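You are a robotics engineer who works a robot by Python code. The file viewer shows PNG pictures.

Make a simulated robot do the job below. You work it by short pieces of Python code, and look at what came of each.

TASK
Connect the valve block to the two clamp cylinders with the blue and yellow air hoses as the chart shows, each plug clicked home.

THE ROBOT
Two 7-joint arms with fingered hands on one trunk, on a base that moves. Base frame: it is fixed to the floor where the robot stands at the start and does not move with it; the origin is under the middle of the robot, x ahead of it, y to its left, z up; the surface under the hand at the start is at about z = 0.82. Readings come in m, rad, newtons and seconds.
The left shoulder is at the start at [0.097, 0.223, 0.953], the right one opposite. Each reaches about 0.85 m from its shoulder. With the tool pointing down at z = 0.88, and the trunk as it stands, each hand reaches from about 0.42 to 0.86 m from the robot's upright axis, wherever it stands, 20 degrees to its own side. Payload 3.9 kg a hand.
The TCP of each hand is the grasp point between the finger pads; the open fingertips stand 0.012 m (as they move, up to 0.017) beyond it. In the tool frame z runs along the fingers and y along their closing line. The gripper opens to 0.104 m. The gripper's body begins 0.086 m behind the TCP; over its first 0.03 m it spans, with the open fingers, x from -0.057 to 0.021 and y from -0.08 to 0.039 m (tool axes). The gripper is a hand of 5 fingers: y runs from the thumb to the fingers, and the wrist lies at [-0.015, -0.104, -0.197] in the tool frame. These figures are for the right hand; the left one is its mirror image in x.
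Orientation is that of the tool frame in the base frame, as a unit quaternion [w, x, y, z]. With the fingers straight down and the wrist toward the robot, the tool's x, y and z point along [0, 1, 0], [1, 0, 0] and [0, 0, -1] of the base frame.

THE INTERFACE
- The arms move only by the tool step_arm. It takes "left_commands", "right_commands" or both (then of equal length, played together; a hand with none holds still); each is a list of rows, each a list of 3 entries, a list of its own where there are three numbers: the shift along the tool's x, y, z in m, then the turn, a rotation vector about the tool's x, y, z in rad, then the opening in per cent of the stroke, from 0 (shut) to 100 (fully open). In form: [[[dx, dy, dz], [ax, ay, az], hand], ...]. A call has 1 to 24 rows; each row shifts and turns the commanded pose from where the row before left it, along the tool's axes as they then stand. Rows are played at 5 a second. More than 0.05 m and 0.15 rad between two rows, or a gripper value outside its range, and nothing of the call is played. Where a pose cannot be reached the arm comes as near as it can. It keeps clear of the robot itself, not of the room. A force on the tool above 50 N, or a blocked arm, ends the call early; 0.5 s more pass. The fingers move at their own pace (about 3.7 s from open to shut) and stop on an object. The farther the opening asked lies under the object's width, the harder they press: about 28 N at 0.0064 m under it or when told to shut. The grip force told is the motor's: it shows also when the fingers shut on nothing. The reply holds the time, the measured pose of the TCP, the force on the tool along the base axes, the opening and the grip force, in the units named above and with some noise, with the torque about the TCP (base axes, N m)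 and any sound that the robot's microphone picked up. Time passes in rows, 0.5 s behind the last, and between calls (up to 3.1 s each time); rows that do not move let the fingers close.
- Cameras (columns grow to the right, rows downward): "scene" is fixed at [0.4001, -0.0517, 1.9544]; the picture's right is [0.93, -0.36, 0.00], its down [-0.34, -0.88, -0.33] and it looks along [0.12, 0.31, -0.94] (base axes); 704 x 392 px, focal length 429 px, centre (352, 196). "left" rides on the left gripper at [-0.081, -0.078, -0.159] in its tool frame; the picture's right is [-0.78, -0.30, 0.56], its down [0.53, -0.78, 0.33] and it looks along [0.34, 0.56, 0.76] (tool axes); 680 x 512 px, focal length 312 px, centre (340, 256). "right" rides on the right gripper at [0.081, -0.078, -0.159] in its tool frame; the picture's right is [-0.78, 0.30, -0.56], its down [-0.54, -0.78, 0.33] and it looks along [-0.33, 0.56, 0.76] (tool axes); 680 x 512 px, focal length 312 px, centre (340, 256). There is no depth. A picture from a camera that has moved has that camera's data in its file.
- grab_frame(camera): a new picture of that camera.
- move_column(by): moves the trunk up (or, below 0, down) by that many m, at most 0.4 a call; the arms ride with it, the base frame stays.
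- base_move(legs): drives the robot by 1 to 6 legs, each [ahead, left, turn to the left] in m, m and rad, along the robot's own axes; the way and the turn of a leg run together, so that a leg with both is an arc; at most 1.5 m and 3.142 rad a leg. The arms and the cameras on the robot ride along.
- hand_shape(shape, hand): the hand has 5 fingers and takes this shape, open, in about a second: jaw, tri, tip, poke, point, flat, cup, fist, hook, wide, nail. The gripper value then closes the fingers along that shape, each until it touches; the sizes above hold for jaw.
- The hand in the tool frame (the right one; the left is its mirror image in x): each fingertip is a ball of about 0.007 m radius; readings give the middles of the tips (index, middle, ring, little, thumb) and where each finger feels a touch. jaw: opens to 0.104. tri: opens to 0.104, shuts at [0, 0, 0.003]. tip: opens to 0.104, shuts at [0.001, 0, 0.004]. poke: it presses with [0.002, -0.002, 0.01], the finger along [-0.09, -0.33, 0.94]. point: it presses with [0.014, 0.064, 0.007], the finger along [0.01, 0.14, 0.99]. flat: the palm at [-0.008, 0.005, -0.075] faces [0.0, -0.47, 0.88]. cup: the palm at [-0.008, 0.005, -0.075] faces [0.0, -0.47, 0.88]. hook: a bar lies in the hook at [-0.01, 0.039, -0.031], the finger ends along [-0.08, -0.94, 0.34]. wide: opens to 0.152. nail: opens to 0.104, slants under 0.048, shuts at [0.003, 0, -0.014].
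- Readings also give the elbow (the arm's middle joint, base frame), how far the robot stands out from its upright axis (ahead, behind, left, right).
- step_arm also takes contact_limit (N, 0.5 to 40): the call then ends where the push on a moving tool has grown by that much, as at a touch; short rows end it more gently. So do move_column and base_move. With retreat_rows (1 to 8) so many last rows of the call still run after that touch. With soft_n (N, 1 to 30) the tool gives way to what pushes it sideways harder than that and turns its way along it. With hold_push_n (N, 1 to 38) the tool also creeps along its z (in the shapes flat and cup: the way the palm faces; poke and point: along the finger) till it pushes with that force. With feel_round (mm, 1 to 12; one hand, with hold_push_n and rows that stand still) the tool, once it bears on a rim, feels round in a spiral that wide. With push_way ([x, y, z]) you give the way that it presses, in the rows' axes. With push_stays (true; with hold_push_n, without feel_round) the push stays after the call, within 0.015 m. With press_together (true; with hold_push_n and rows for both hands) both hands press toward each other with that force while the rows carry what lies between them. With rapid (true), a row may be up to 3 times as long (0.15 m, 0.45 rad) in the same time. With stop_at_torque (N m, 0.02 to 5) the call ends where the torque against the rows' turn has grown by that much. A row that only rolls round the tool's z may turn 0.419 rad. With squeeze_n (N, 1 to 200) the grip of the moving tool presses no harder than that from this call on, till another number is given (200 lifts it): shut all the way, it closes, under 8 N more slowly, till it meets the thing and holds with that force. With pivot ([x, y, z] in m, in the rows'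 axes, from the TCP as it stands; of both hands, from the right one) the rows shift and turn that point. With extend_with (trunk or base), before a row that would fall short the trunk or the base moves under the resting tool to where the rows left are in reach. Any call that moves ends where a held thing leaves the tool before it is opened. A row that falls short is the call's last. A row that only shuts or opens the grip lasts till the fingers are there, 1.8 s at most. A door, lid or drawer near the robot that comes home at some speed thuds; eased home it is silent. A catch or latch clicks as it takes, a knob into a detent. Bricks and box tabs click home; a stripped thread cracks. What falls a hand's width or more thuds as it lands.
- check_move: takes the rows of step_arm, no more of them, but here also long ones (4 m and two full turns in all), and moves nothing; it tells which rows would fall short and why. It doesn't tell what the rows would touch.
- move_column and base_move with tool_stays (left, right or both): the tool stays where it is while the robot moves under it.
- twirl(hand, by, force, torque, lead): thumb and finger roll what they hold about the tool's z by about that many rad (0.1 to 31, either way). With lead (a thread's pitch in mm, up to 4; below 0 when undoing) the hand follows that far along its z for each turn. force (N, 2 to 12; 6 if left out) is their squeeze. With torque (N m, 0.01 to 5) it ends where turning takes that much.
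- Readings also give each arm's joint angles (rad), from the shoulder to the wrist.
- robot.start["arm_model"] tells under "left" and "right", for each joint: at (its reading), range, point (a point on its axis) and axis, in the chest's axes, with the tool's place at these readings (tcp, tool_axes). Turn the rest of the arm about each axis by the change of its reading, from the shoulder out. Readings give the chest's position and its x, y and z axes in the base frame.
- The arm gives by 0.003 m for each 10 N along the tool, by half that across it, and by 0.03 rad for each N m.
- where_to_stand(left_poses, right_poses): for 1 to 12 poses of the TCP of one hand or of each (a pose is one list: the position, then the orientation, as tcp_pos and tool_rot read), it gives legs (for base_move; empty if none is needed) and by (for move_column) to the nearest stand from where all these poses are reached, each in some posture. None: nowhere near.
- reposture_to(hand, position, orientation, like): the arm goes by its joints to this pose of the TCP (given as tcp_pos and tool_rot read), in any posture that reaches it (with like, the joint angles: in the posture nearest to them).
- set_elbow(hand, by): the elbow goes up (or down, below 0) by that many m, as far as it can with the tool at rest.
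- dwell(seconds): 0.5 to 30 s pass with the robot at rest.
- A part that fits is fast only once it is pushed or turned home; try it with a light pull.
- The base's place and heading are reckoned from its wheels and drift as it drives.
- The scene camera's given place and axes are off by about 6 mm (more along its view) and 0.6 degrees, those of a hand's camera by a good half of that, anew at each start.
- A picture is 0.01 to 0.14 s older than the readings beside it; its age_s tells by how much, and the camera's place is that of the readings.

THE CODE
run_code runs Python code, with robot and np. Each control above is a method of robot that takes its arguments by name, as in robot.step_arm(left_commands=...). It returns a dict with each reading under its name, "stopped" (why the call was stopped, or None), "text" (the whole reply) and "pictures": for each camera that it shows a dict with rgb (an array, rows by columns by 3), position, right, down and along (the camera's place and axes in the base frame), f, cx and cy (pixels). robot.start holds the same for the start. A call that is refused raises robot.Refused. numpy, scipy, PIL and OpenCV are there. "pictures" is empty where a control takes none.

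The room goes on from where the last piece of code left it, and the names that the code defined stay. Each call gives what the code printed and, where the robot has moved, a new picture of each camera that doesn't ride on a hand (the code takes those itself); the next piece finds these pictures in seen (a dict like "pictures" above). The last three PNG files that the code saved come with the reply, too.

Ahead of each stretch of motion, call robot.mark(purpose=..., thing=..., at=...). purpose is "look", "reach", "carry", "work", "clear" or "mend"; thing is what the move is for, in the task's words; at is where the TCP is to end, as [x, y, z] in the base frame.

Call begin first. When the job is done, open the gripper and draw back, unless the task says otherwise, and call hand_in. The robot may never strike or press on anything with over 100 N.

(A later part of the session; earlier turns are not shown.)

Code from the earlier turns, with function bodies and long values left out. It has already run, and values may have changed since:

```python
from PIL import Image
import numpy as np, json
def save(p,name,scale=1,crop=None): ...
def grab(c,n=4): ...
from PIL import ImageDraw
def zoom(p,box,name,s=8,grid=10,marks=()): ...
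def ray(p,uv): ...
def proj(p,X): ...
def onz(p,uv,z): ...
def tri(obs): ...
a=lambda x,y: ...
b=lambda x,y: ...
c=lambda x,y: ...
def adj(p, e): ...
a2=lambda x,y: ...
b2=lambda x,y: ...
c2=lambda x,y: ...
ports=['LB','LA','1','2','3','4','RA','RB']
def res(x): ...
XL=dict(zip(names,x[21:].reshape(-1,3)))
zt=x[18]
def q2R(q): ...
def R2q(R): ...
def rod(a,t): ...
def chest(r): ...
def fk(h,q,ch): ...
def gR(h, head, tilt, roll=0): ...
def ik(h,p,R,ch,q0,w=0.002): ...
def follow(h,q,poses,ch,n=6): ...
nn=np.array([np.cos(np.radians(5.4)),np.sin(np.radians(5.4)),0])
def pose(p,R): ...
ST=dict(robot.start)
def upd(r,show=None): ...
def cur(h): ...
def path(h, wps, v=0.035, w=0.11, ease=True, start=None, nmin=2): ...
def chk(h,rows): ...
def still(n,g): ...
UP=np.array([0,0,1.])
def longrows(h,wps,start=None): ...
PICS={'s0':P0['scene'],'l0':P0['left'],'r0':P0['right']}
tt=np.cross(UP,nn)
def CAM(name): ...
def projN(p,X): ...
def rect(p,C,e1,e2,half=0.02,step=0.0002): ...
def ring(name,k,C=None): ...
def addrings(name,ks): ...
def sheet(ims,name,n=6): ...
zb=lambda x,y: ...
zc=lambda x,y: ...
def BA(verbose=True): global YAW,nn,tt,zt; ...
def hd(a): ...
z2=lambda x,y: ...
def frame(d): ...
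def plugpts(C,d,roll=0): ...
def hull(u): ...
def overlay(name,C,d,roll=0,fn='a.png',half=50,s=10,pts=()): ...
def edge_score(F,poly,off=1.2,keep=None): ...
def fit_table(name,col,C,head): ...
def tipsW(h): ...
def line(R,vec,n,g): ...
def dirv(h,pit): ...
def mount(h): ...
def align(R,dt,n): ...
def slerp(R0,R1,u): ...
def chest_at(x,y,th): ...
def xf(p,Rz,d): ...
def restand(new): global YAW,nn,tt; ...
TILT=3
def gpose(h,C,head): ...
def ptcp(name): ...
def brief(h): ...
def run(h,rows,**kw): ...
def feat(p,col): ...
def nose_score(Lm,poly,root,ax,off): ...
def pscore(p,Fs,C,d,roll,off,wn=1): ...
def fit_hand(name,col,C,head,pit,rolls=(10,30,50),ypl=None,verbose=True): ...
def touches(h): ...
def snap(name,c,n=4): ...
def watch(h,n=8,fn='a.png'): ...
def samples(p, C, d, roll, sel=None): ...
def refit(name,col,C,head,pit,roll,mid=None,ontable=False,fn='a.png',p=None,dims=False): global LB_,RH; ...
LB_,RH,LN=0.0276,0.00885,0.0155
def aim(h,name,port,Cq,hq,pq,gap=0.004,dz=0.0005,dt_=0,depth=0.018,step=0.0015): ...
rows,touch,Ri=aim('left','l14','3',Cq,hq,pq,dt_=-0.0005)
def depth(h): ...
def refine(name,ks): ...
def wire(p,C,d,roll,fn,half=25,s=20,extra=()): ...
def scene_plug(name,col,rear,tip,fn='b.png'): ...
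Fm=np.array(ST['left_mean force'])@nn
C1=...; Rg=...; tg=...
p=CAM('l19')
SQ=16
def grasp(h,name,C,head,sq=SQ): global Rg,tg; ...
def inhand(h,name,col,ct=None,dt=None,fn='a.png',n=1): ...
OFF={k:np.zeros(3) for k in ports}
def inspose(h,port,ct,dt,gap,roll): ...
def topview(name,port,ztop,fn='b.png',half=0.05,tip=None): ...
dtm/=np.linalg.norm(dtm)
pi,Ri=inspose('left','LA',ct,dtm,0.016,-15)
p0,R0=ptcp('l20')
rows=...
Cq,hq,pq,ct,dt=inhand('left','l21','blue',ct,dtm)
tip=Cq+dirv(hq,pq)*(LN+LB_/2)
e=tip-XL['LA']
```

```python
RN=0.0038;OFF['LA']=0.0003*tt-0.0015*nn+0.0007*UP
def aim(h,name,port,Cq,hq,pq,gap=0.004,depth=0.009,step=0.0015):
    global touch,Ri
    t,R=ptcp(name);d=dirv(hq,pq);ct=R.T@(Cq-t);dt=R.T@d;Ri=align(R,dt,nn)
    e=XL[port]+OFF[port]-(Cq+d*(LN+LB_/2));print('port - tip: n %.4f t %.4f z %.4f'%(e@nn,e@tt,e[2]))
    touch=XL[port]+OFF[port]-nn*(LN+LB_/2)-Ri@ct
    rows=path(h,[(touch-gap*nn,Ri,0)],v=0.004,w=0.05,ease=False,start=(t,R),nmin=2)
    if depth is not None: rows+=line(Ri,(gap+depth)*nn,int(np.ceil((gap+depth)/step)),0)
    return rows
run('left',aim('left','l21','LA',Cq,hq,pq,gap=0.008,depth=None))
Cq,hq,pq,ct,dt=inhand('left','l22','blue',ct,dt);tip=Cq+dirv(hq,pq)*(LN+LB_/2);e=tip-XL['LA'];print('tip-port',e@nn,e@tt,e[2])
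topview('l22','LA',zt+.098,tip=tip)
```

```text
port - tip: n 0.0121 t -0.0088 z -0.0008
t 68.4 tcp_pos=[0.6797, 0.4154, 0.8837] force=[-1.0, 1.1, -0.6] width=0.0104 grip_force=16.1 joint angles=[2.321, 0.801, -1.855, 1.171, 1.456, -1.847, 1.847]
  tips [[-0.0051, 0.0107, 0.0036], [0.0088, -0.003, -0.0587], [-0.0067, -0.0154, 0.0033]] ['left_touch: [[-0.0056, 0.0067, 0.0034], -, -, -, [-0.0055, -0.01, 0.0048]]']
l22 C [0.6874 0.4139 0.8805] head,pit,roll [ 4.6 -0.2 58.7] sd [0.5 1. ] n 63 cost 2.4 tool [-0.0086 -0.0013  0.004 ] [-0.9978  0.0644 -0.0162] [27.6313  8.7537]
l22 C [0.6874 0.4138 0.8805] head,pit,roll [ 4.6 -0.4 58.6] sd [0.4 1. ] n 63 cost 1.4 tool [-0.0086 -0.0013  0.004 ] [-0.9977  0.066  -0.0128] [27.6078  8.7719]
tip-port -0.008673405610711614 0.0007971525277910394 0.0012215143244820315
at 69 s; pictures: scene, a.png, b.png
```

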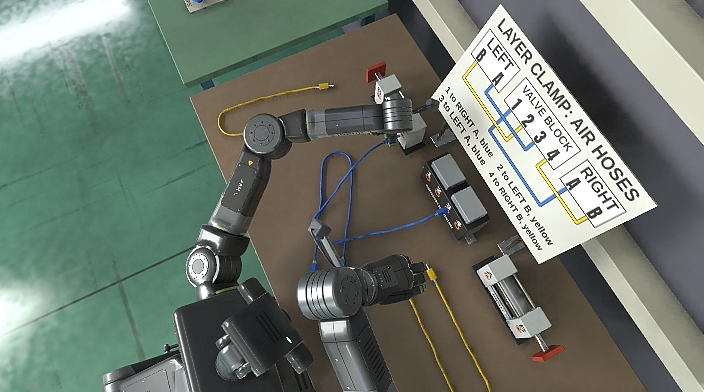

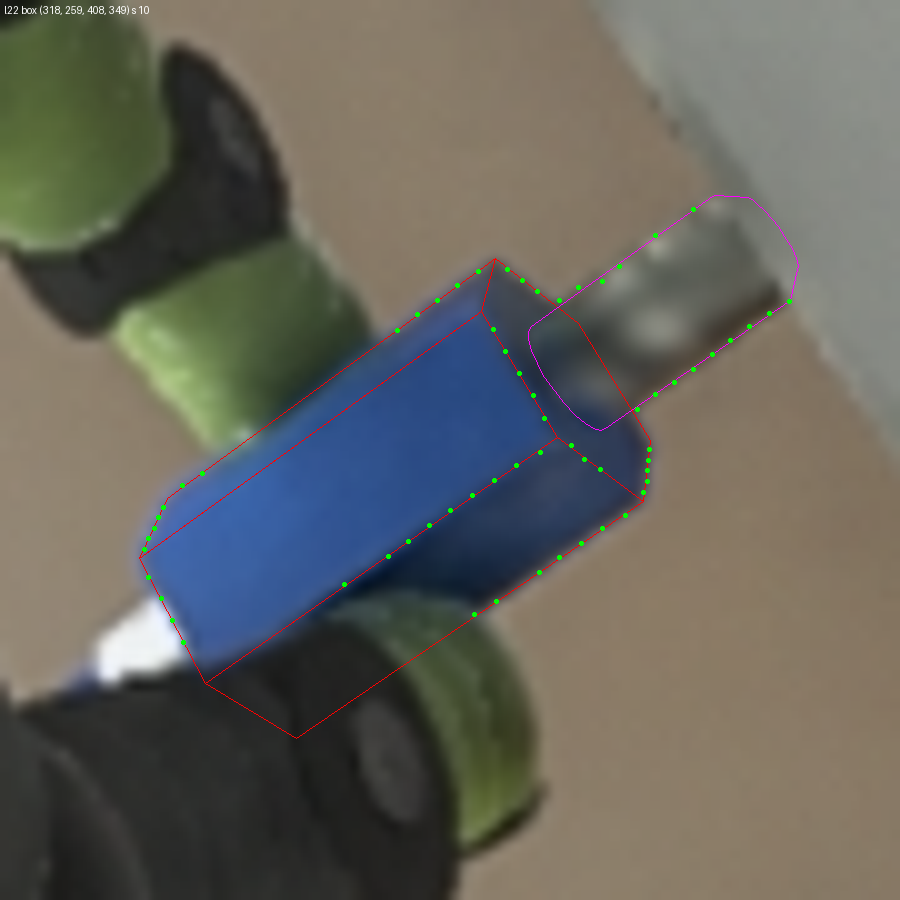

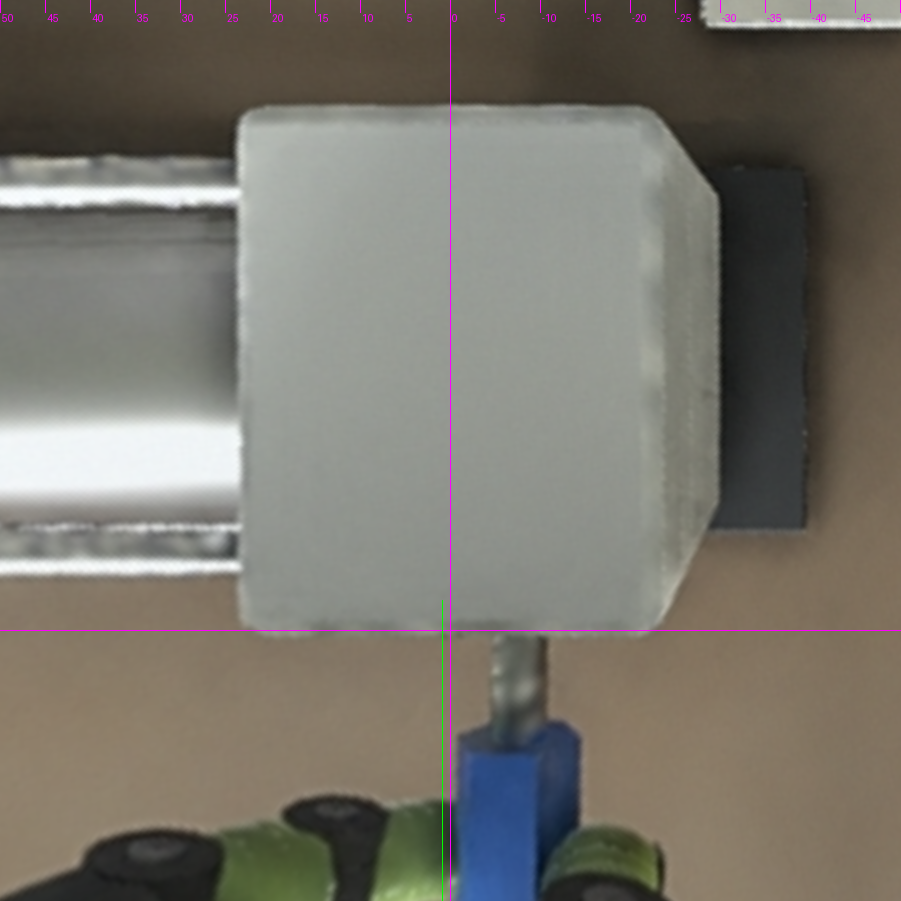

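```python
OFF['LA']=-0.0002*tt-0.0008*nn+0.0007*UP
rows=aim('left','l22','LA',Cq,hq,pq,depth=0.012)
robot.mark(purpose='work',thing='blue air hose plug into LEFT A',at=(touch+LN*nn).tolist())
run('left',rows,contact_limit=7);depth('left')
def rear(h,name):
    snap(name,h,1);box=(280,230,410,360) if h=='left' else (270,230,400,360);t,R=ptcp(name)
    zoom(PICS[name],box,'b.png',7,marks=[proj(CAM(name),t+R@(ct-dt*(LB_/2+k))) for k in(0,0.009)])
rear('left','l23')
```

```text
port - tip: n 0.0079 t -0.0010 z -0.0005
t 72.1 tcp_pos=[0.6972, 0.4154, 0.8824] force=[-3.6, 2.2, 1.8] width=0.0101 grip_force=16.0 joint angles=[2.288, 0.747, -1.845, 1.063, 1.445, -1.826, 1.813]
  tips [[-0.0051, 0.0107, 0.0036], [0.0088, -0.003, -0.0587], [-0.0049, -0.0155, 0.0029]] ['left_touch: [[-0.0056, 0.0074, 0.0025], -, -, -, [-0.0034, -0.0106, 0.0059]]', "stopped in row 13 (left hand): the force on the tool changed by as much as was asked; the commanded pose now lies on the row's line, as far along as the tool got"]
depth 0.0104 side -0.0008 up -0.0009 | F n -3.4 t 2.5 z 1.8 [0.0, 0.0, 0.05]
at 72 s; pictures: scene, b.png
```

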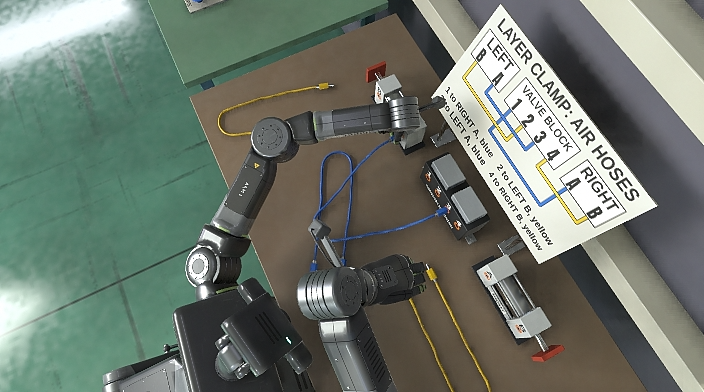

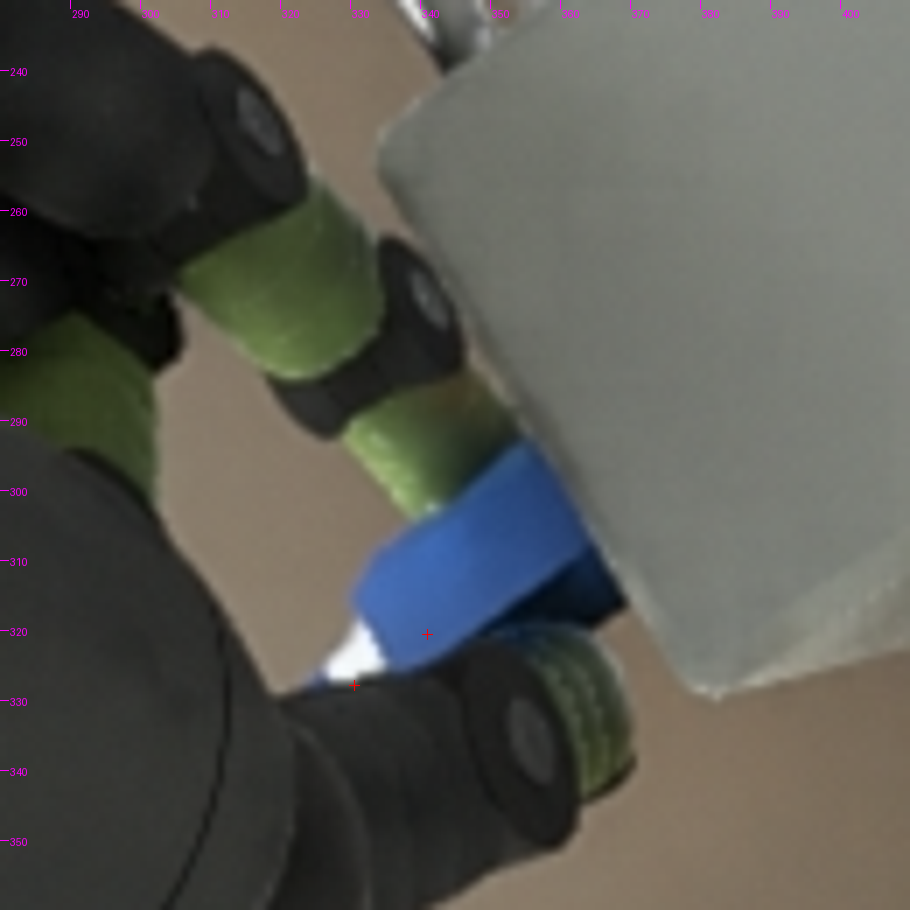

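```python
def press(h,dist=0.017,n=12,lim=None):
    F=np.array(ST[h+'_force']);side=(F-nn*(F@nn))*0.0002
    lim=float(np.clip(31+F@nn,3,30)) if lim is None else lim
    r=run(h,line(Ri,side+0.0003*nn,1,0)+line(Ri,dist*nn,n,0),contact_limit=lim,squeeze_n=28);depth(h)
    return 'snap' in r['text'] or 'click' in r['text']
print(press('left'));rear('left','l24')
```

```text
t 75.2 tcp_pos=[0.7103, 0.4188, 0.8812] force=[-18.3, -2.3, 2.3] width=0.0083 grip_force=28.0 joint angles=[2.26, 0.682, -1.84, 0.934, 1.44, -1.815, 1.751]
  tips [[-0.0011, 0.0105, 0.0035], [0.009, -0.0025, -0.0579], [0.0021, -0.0126, 0.0035]] ['left_touch: [[-0.0009, 0.0064, 0.0027], -, -, -, [0.0036, -0.0089, 0.004]]', 'heard: snap']
depth 0.0238 side 0.0013 up -0.0021 | F n -18.4 t -0.6 z 2.3 [-0.08, 0.03, 0.12]
True
at 75 s; pictures: scene, b.png
```

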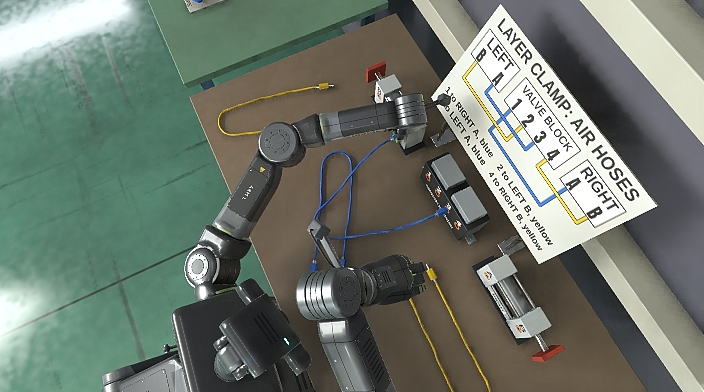

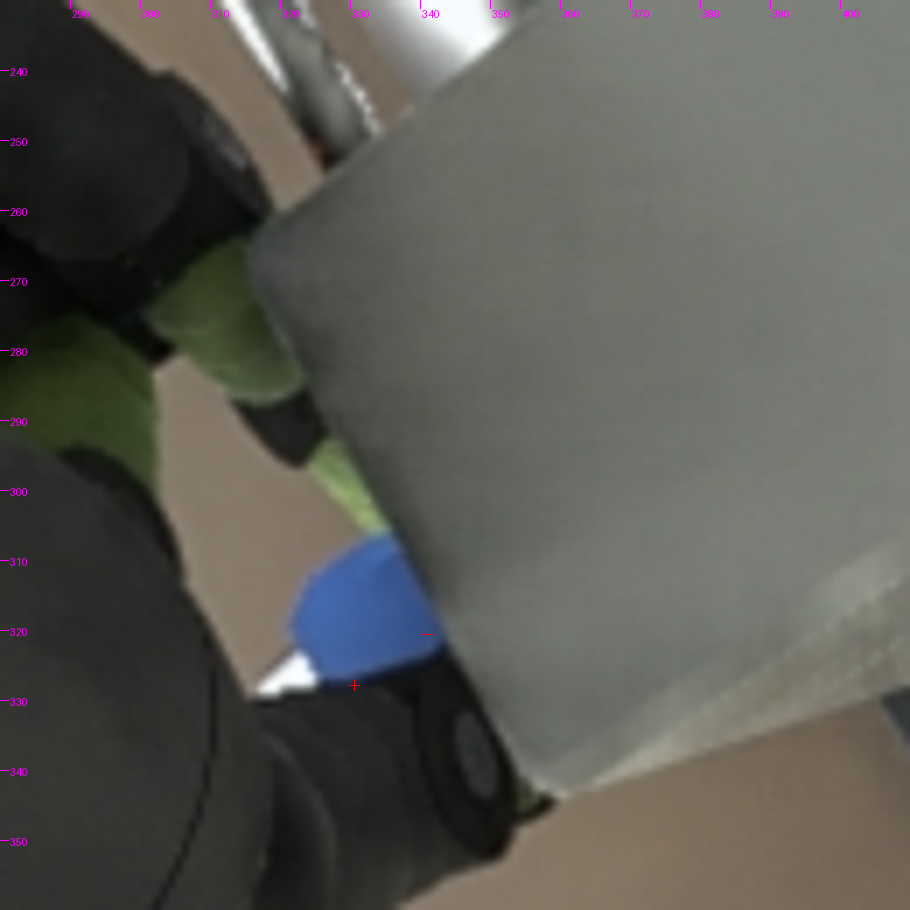

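```python
def pull(h,dist=None):
    F=np.array(ST[h+'_force'])@nn;dist=0.004-F*0.0005 if dist is None else dist
    run(h,line(Ri,-dist*nn,5,0)+still(2,0),squeeze_n=18);depth(h);f=np.array(ST[h+'_mean force'])@nn
    if f<3.5:
        run(h,line(Ri,-0.003*nn,2,0)+still(2,0));depth(h);f=np.array(ST[h+'_mean force'])@nn
    return f>=3.5
def nextplug(h,C,head,done,thing,via=None,lift=0.035):
    tg,Rg=gpose(h,C,head);p0,R0=cur(h);back=p0-0.022*nn-0.04*R0[:,2];pre=tg+0.024*UP
    mids=[(0.3*back+0.7*pre+lift*UP,slerp(R0,Rg,0.8),34)] if via is None else [(np.array(v),slerp(R0,Rg,u),34) for v,u in via]
    rows=path(h,[(back,R0,34)]+mids+[(pre,Rg,34)],v=0.025,w=0.09)
    if len(rows)>24: rows=path(h,[(back,R0,34)]+mids+[(pre,Rg,34)],v=0.035,w=0.125)
    c_=chk(h,rows);print(len(rows),c_[:260].split('\n')[0])
    if not c_.startswith('every'):return False
    robot.mark(purpose='clear',thing=done,at=back.tolist());run(h,still(1,28))
    robot.mark(purpose='reach',thing=thing,at=tg.tolist());run(h,rows);return True
if pull('left'):
    C,h1=scene_plug('s18','yellow',(325,119.5),(342.3,115),fn='c.png');h1=-7
    if nextplug('left',C,h1,'blue air hose plug in LEFT A','yellow air hose plug'):
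        snap('l25','left',2);C1,h2=fit_table('l25','yellow',C,h1);C1,h2,_,_=refit('l25','yellow',C1,h2,0,0,ontable=1);save(PICS['l25'],'l.png',2)
```

```text
t 76.6 tcp_pos=[0.706, 0.4161, 0.8819] force=[8.6, 0.3, 0.2] width=0.0094 grip_force=18.5 joint angles=[2.279, 0.733, -1.829, 1.031, 1.431, -1.819, 1.799]
  tips [[-0.003, 0.0119, 0.0044], [0.0094, -0.0039, -0.0591], [-0.0022, -0.0139, 0.0033]] ['left_mean force: [7.99, 1.26, 1.28]', 'left_touch: [[-0.0029, 0.0072, 0.003], -, -, -, [-0.0017, -0.0089, 0.0037]]']
depth 0.0193 side -0.0010 up -0.0014 | F n 8.6 t -0.5 z 0.2 [-0.05, -0.03, 0.08]
plug [0.5722 0.5678 0.8285] -7.751944249643758 by hand [0.5705 0.5641 0.8285] -4.727195308218508 to face 0.1379861970933238
12 every row is in reach
t 79.6 tcp_pos=[0.7069, 0.4171, 0.8819] force=[-1.1, -1.1, 1.2] width=0.0272 grip_force=0.1 joint angles=[2.274, 0.724, -1.824, 1.011, 1.433, -1.817, 1.794]
  tips [[-0.0004, 0.0225, 0.0039], [0.0085, -0.0024, -0.0479], [-0.0002, -0.0229, 0.0037]] ['left_mean force: [0.58, -0.01, -0.29]']
t 82.5 tcp_pos=[0.5648, 0.5688, 0.8556] force=[-0.7, -0.5, 0.0] width=0.0314 grip_force=0.0 joint angles=[2.45, 1.339, -1.939, 1.665, 1.047, -1.787, 1.646]
  tips [[-0.0003, 0.0249, 0.0036], [0.0094, -0.0036, -0.0472], [0.0003, -0.0256, 0.0027]] []
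l25 C [0.5706 0.5665 0.8285] head,pit,roll [-6.1 -0.1  0.7] sd [0.3 0.3] n 100 cost 10.1 tool [-0.0052 -0.0019  0.027 ] [-0.9986  0.0165  0.0509]
at 82 s; pictures: scene, c.png, a.png, l.png
```

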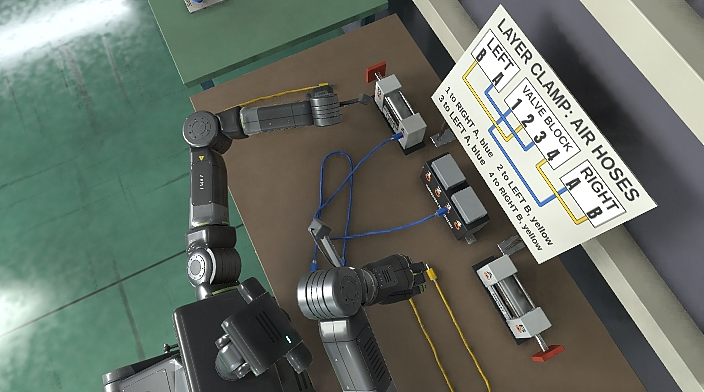

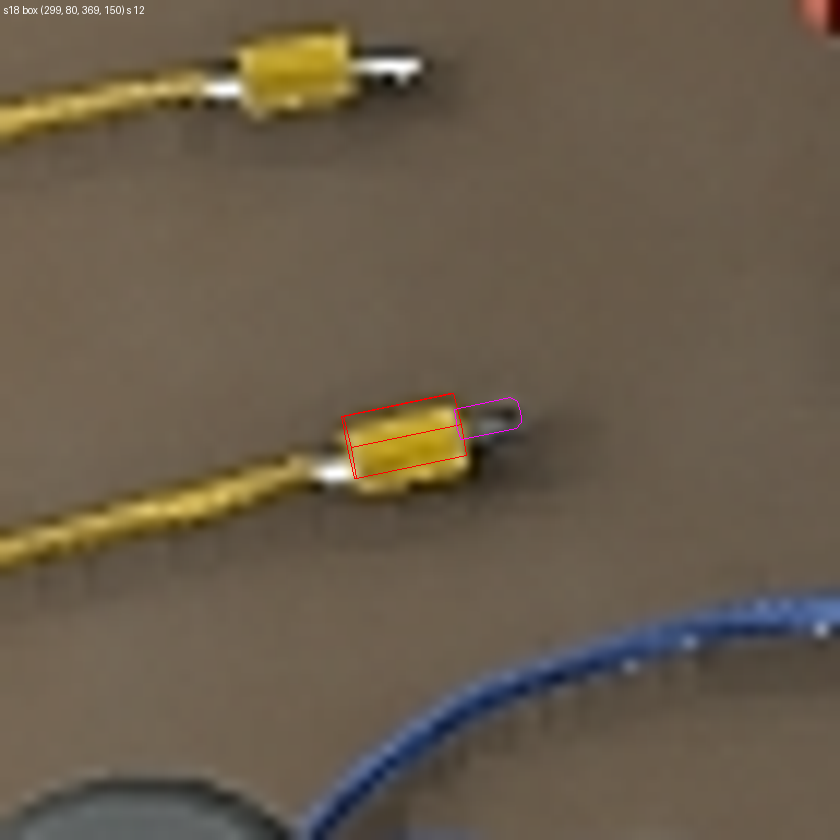

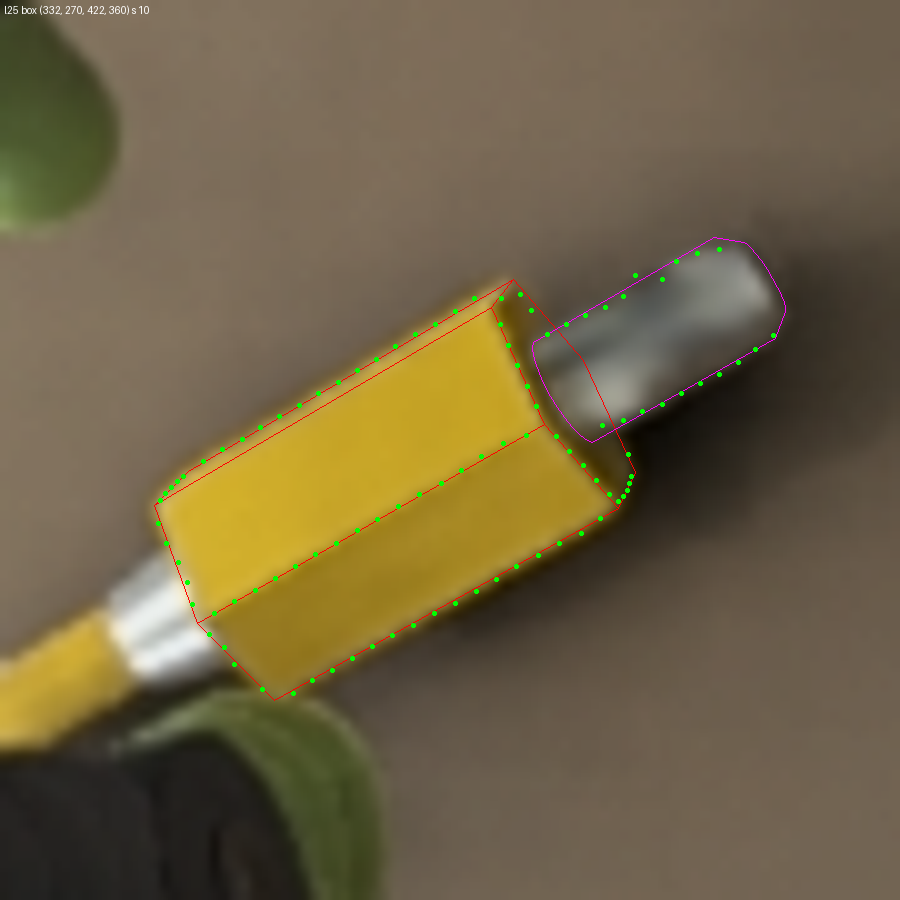

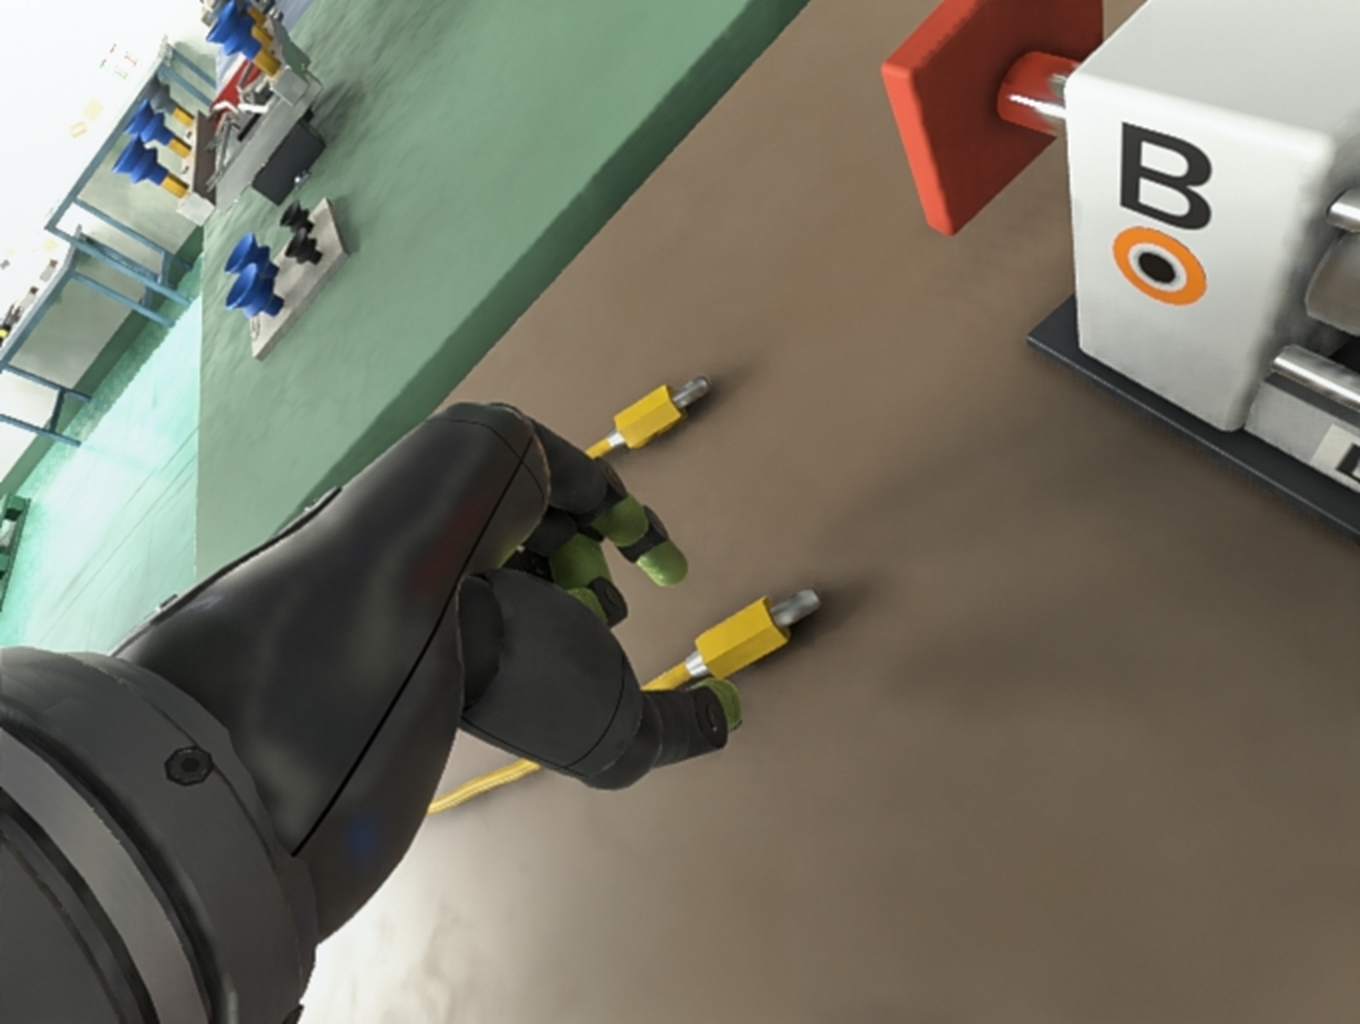

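```python
addrings('l25',['LB'])
if grasp('left','l25',C1,h2):
    Cq,hq,pq,ct,dt=inhand('left','l26','yellow')
topview('l14','3',zt+.098,'c.png',half=0.06)
```

```text
l25 LB [578.6233 133.4347] pred diff [-8.6694  2.4834]
t 86.2 tcp_pos=[0.5645, 0.5703, 0.832] force=[0.0, -0.4, 2.7] width=0.0351 grip_force=0.0 joint angles=[2.396, 1.354, -1.943, 1.676, 1.037, -1.745, 1.688]
  tips [[-0.0003, 0.0249, 0.0036], [0.0094, -0.0036, -0.0472], [0.0003, -0.0256, 0.0027]] ['left_touch: [[-0.003, 0.0269, 0.0118], -, -, -, [-0.0037, -0.0299, 0.0124]]', "stopped in row 14 (left hand): the force on the tool changed by as much as was asked; the commanded pose now lies on the row's line, as far along as the tool got"]
t 88.1 tcp_pos=[0.5641, 0.5709, 0.8315] force=[-0.4, 0.9, 1.1] width=0.0099 grip_force=15.6 joint angles=[2.396, 1.356, -1.943, 1.681, 1.035, -1.749, 1.691]
  tips [[-0.0052, 0.0104, 0.0037], [0.0091, -0.003, -0.0553], [-0.0013, -0.0148, 0.0033]] ['left_mean force: [-0.05, 0.45, 2.26]', 'left_touch: [[-0.0042, 0.0055, 0.0046], -, -, -, [-0.0017, -0.0099, 0.0039]]']
l26 C [0.5734 0.5655 0.8281] head,pit,roll [-27.3   1.3  78.8] sd [0.4 0.8] n 102 cost 8.6 tool [-0.0101 -0.0039  0.0042] [-0.9316 -0.3627  0.0232] [27.6189  9.1166]
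l26 C [0.5734 0.5655 0.8281] head,pit,roll [-27.3   1.3  78.8] sd [0.4 0.8] n 102 cost 8.5 tool [-0.0101 -0.0039  0.0042] [-0.9317 -0.3626  0.0226] [27.6475  9.113 ]
at 89 s; pictures: scene, a.png, c.png
```

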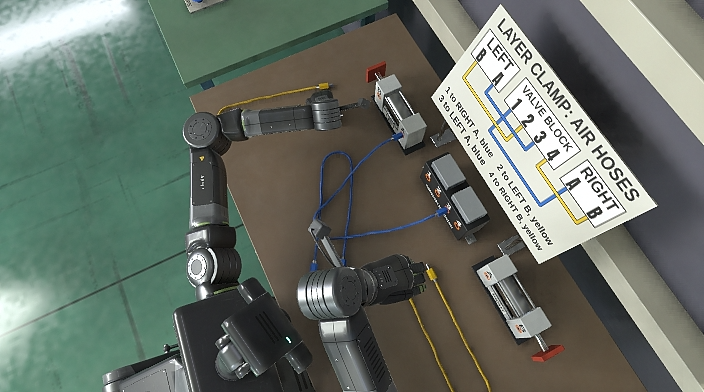

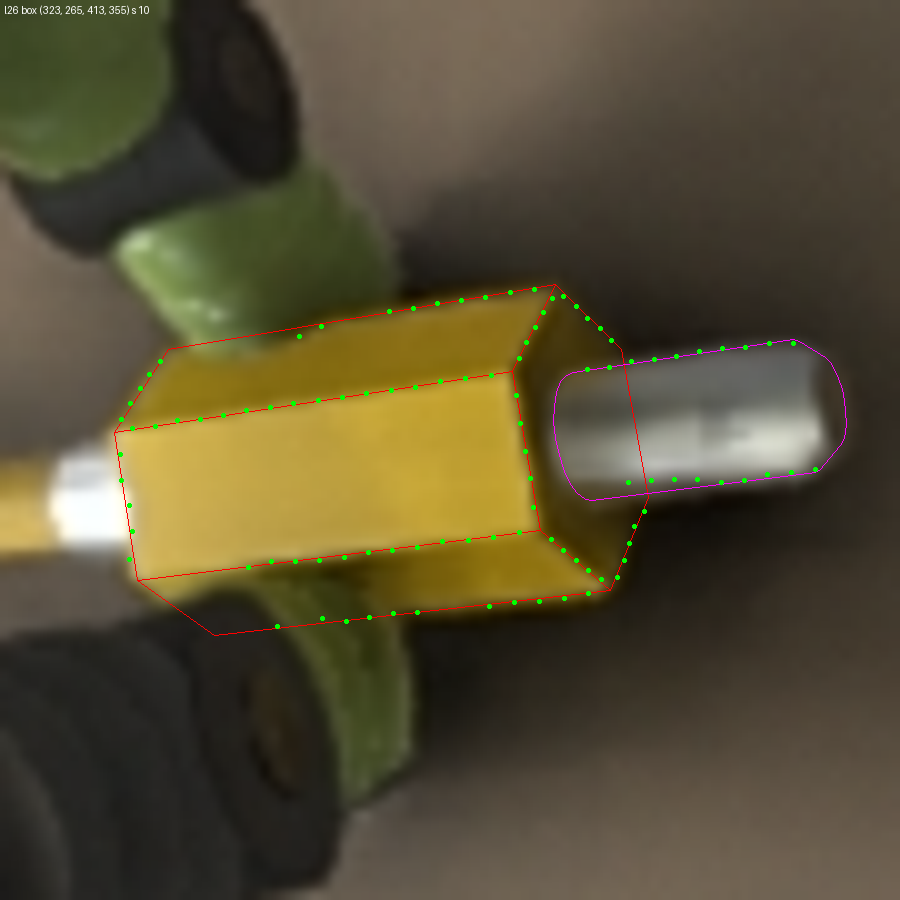

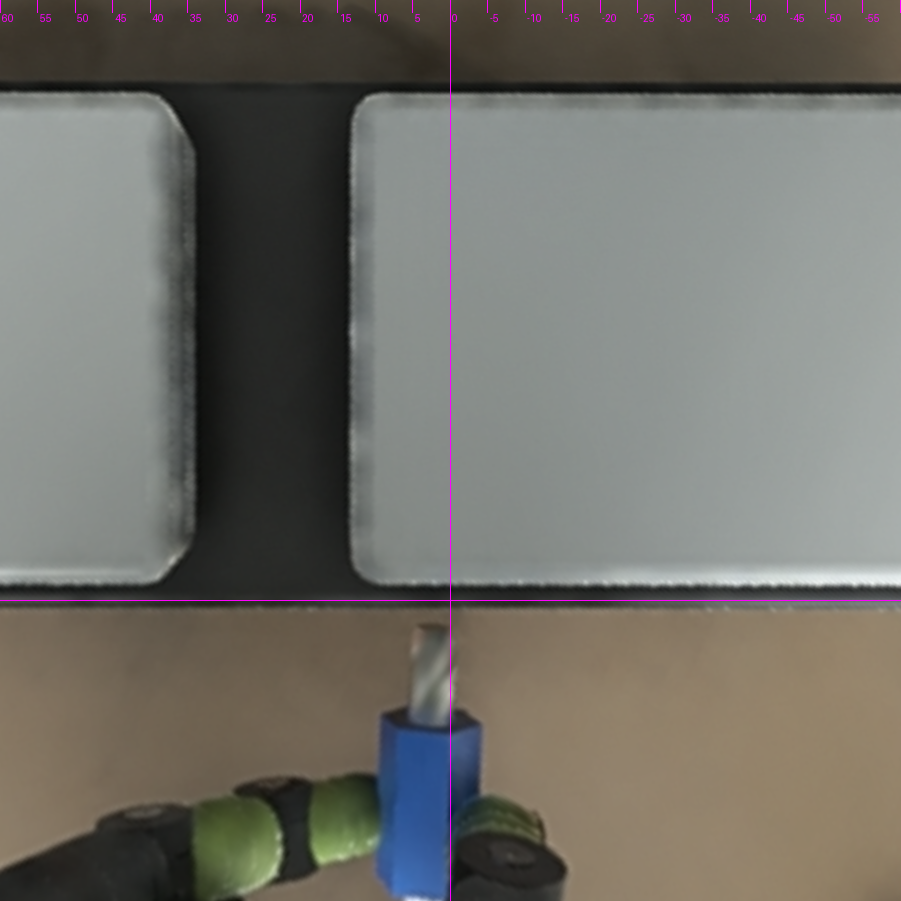

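```python
OFF['2']=0.0007*UP-0.0005*tt
dtm=2*dt+np.array([-1,0,.05]);dtm/=np.linalg.norm(dtm)
pi,Ri=inspose('left','2',ct,dtm,0.02,-32)
p0,R0=ptcp('l26')
wps=[(p0+0.035*UP+0.006*nn-0.008*tt,slerp(R0,gR('left',-25,TILT,-15),0.15),0),(np.array([0.605,0.39,0.912]),gR('left',-22,TILT,-15),0),(pi-0.035*nn+0.02*tt+0.012*UP,slerp(gR('left',-22,TILT,-15),Ri,0.75),0),(pi,Ri,0)]
rows=path('left',wps,v=0.023,w=0.1);c_=chk('left',rows);print(len(rows),c_[:300])
if c_.startswith('every'):
    robot.mark(purpose='carry',thing='yellow air hose plug to valve block port 2',at=pi.tolist())
    run('left',rows)
    Cq,hq,pq,ct,dt=inhand('left','l27','yellow',ct,dtm);tip=Cq+dirv(hq,pq)*(LN+LB_/2);e=tip-XL['2'];print('tip-port',e@nn,e@tt,e[2])
    topview('l27','2',zt+.123,tip=tip,half=0.06);topview('l14','3',zt+.123,'c.png',half=0.06)
```

```text
22 every row is in reach
left fingertips at the last pose, as now bent (base frame): [[0.688, 0.227, 0.874], [0.671, 0.244, 0.935], [0.656, 0.242, 0.945], [0.645, 0.239, 0.95], [0.689, 0.208, 0.889]]
t 94.4 tcp_pos=[0.6846, 0.2182, 0.8842] force=[1.0, -0.5, -0.1] width=0.01 grip_force=16.0 joint angles=[2.314, 0.545, -1.857, 1.147, 1.939, -1.815, 2.457]
  tips [[-0.0036, 0.0109, 0.0038], [0.0096, -0.0019, -0.0573], [-0.0027, -0.0139, 0.0029]] ['left_touch: [[-0.0039, 0.0067, 0.0038], -, -, -, [-0.0029, -0.01, 0.0029]]']
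l27 C [0.6934 0.2183 0.8808] head,pit,roll [16.8 -8.5 57.1] sd [0.3 0.9] n 82 cost 15.2 tool [-0.0101 -0.001   0.0034] [-0.9984  0.0003  0.0564] [27.7918  8.7599]
l27 C [0.6934 0.2184 0.8807] head,pit,roll [16.6 -9.2 47.3] sd [0.3 0.8] n 101 cost 12.7 tool [-0.0101 -0.0009  0.0035] [-0.9977  0.0039  0.0683] [27.5836  8.8986]
tip-port -0.02194928922765624 0.0062356332187984125 -0.0030889891987184726
at 95 s; pictures: scene, a.png, b.png, c.png
```

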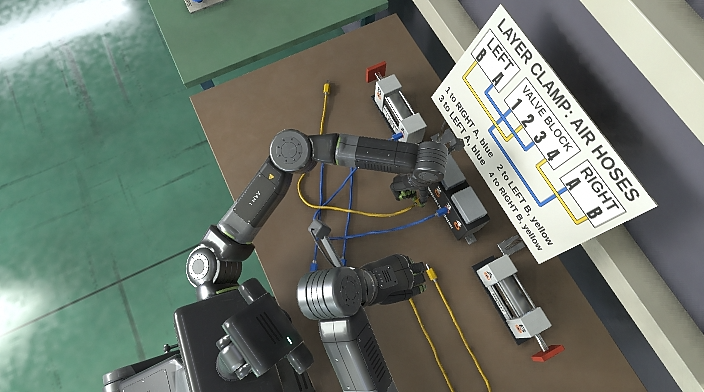

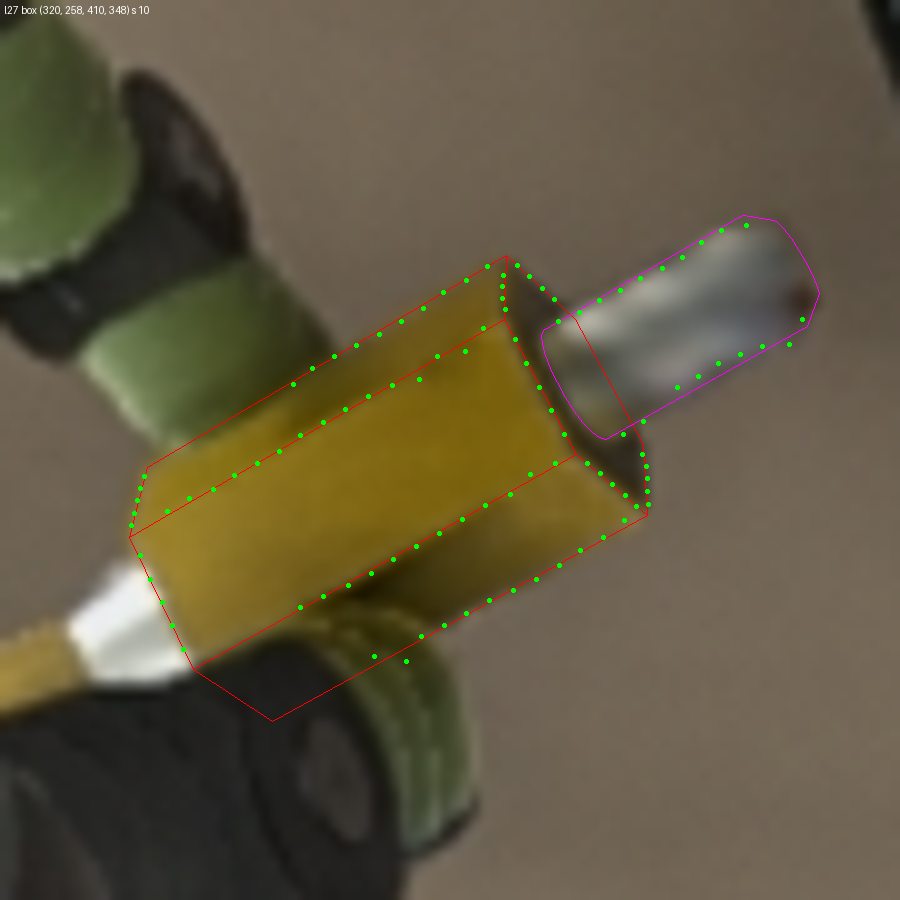

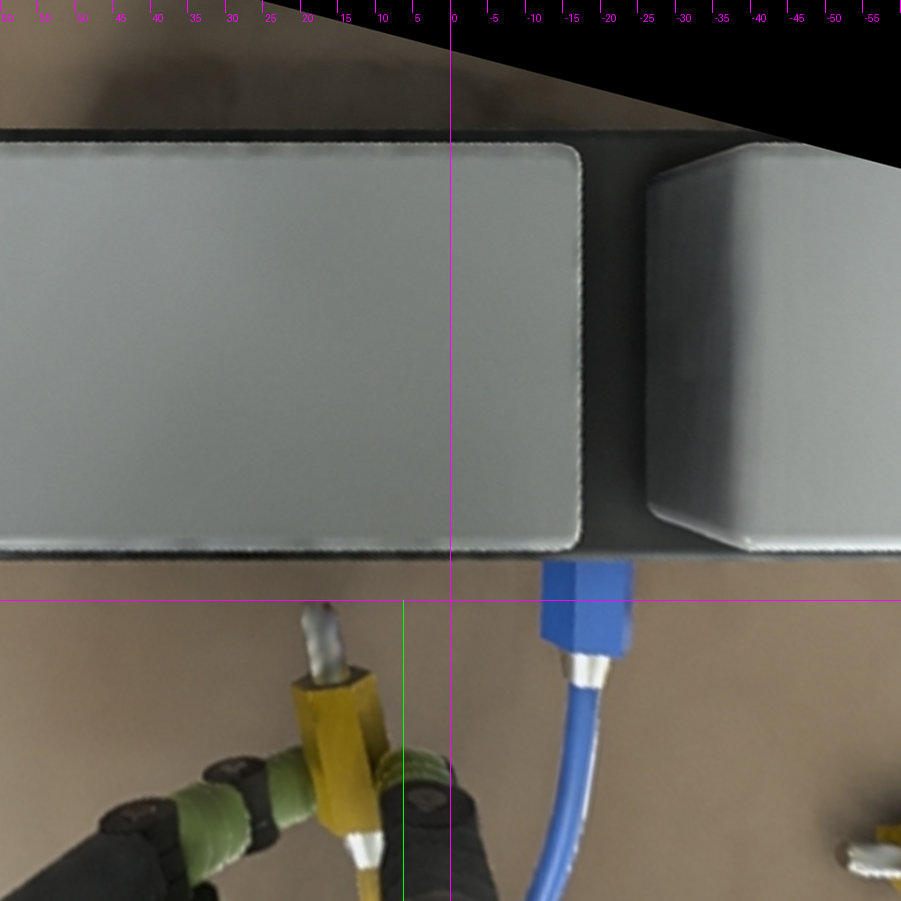

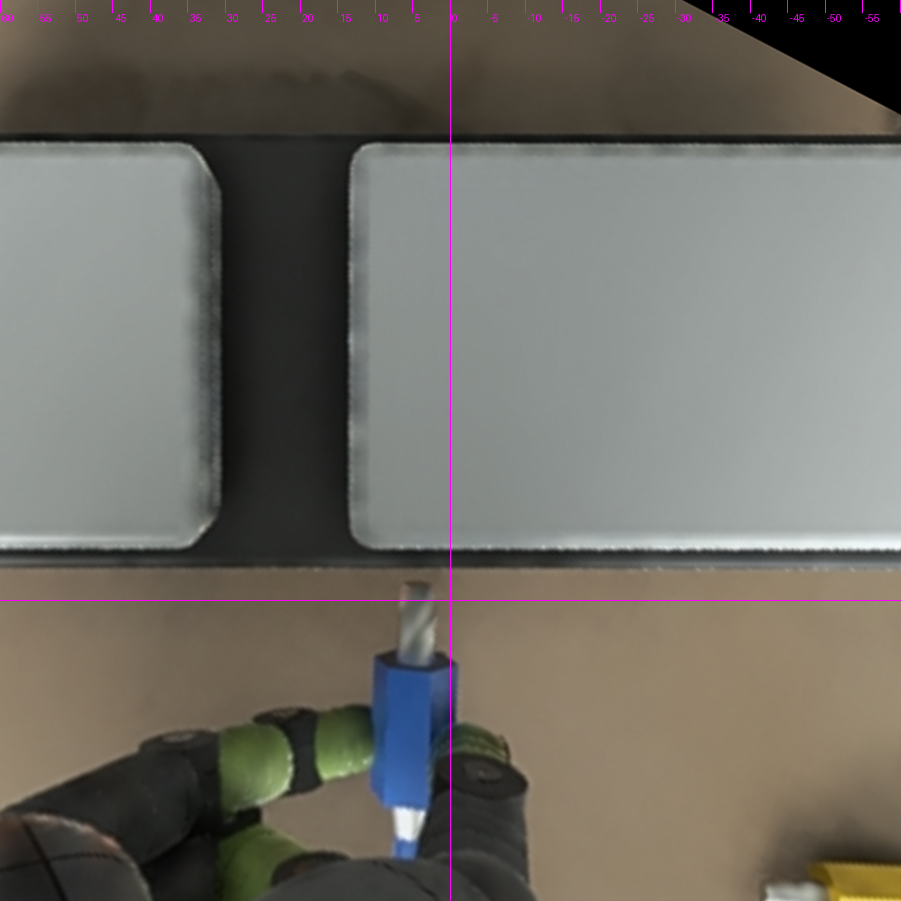

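```python
OFF['2']=0.0007*UP-0.002*tt
run('left',aim('left','l27','2',Cq,hq,pq,gap=0.009,depth=None))
Cq,hq,pq,ct,dt=inhand('left','l28','yellow',ct,dt);tip=Cq+dirv(hq,pq)*(LN+LB_/2);e=tip-XL['2'];print('tip-port',e@nn,e@tt,e[2])
topview('l28','2',zt+.123,tip=tip,half=0.06)
```

```text
port - tip: n 0.0219 t -0.0082 z 0.0038
t 97.0 tcp_pos=[0.6952, 0.2191, 0.8806] force=[-0.5, -0.6, 0.4] width=0.01 grip_force=15.8 joint angles=[2.32, 0.609, -1.836, 1.281, 1.815, -1.681, 2.328]
  tips [[-0.0036, 0.0109, 0.0038], [0.0096, -0.0019, -0.0573], [-0.0027, -0.0139, 0.0029]] ['left_touch: [[-0.0037, 0.0066, 0.004], -, -, -, [-0.0027, -0.0088, 0.0029]]']
l28 C [0.7042 0.2178 0.8789] head,pit,roll [ 5.7  0.6 47.1] sd [0.3 0.8] n 103 cost 7.7 tool [-0.0103 -0.0007  0.0036] [-0.9986  0.0011  0.0528] [27.6695  8.9351]
l28 C [0.7042 0.2178 0.8788] head,pit,roll [ 5.7  0.5 47.1] sd [0.3 0.8] n 103 cost 7.8 tool [-0.0103 -0.0007  0.0036] [-0.9985  0.0018  0.0539] [27.6511  8.9317]
tip-port -0.010359970793746768 -0.0007986631514087014 4.589162879486963e-06
at 98 s; pictures: scene, a.png, b.png
```

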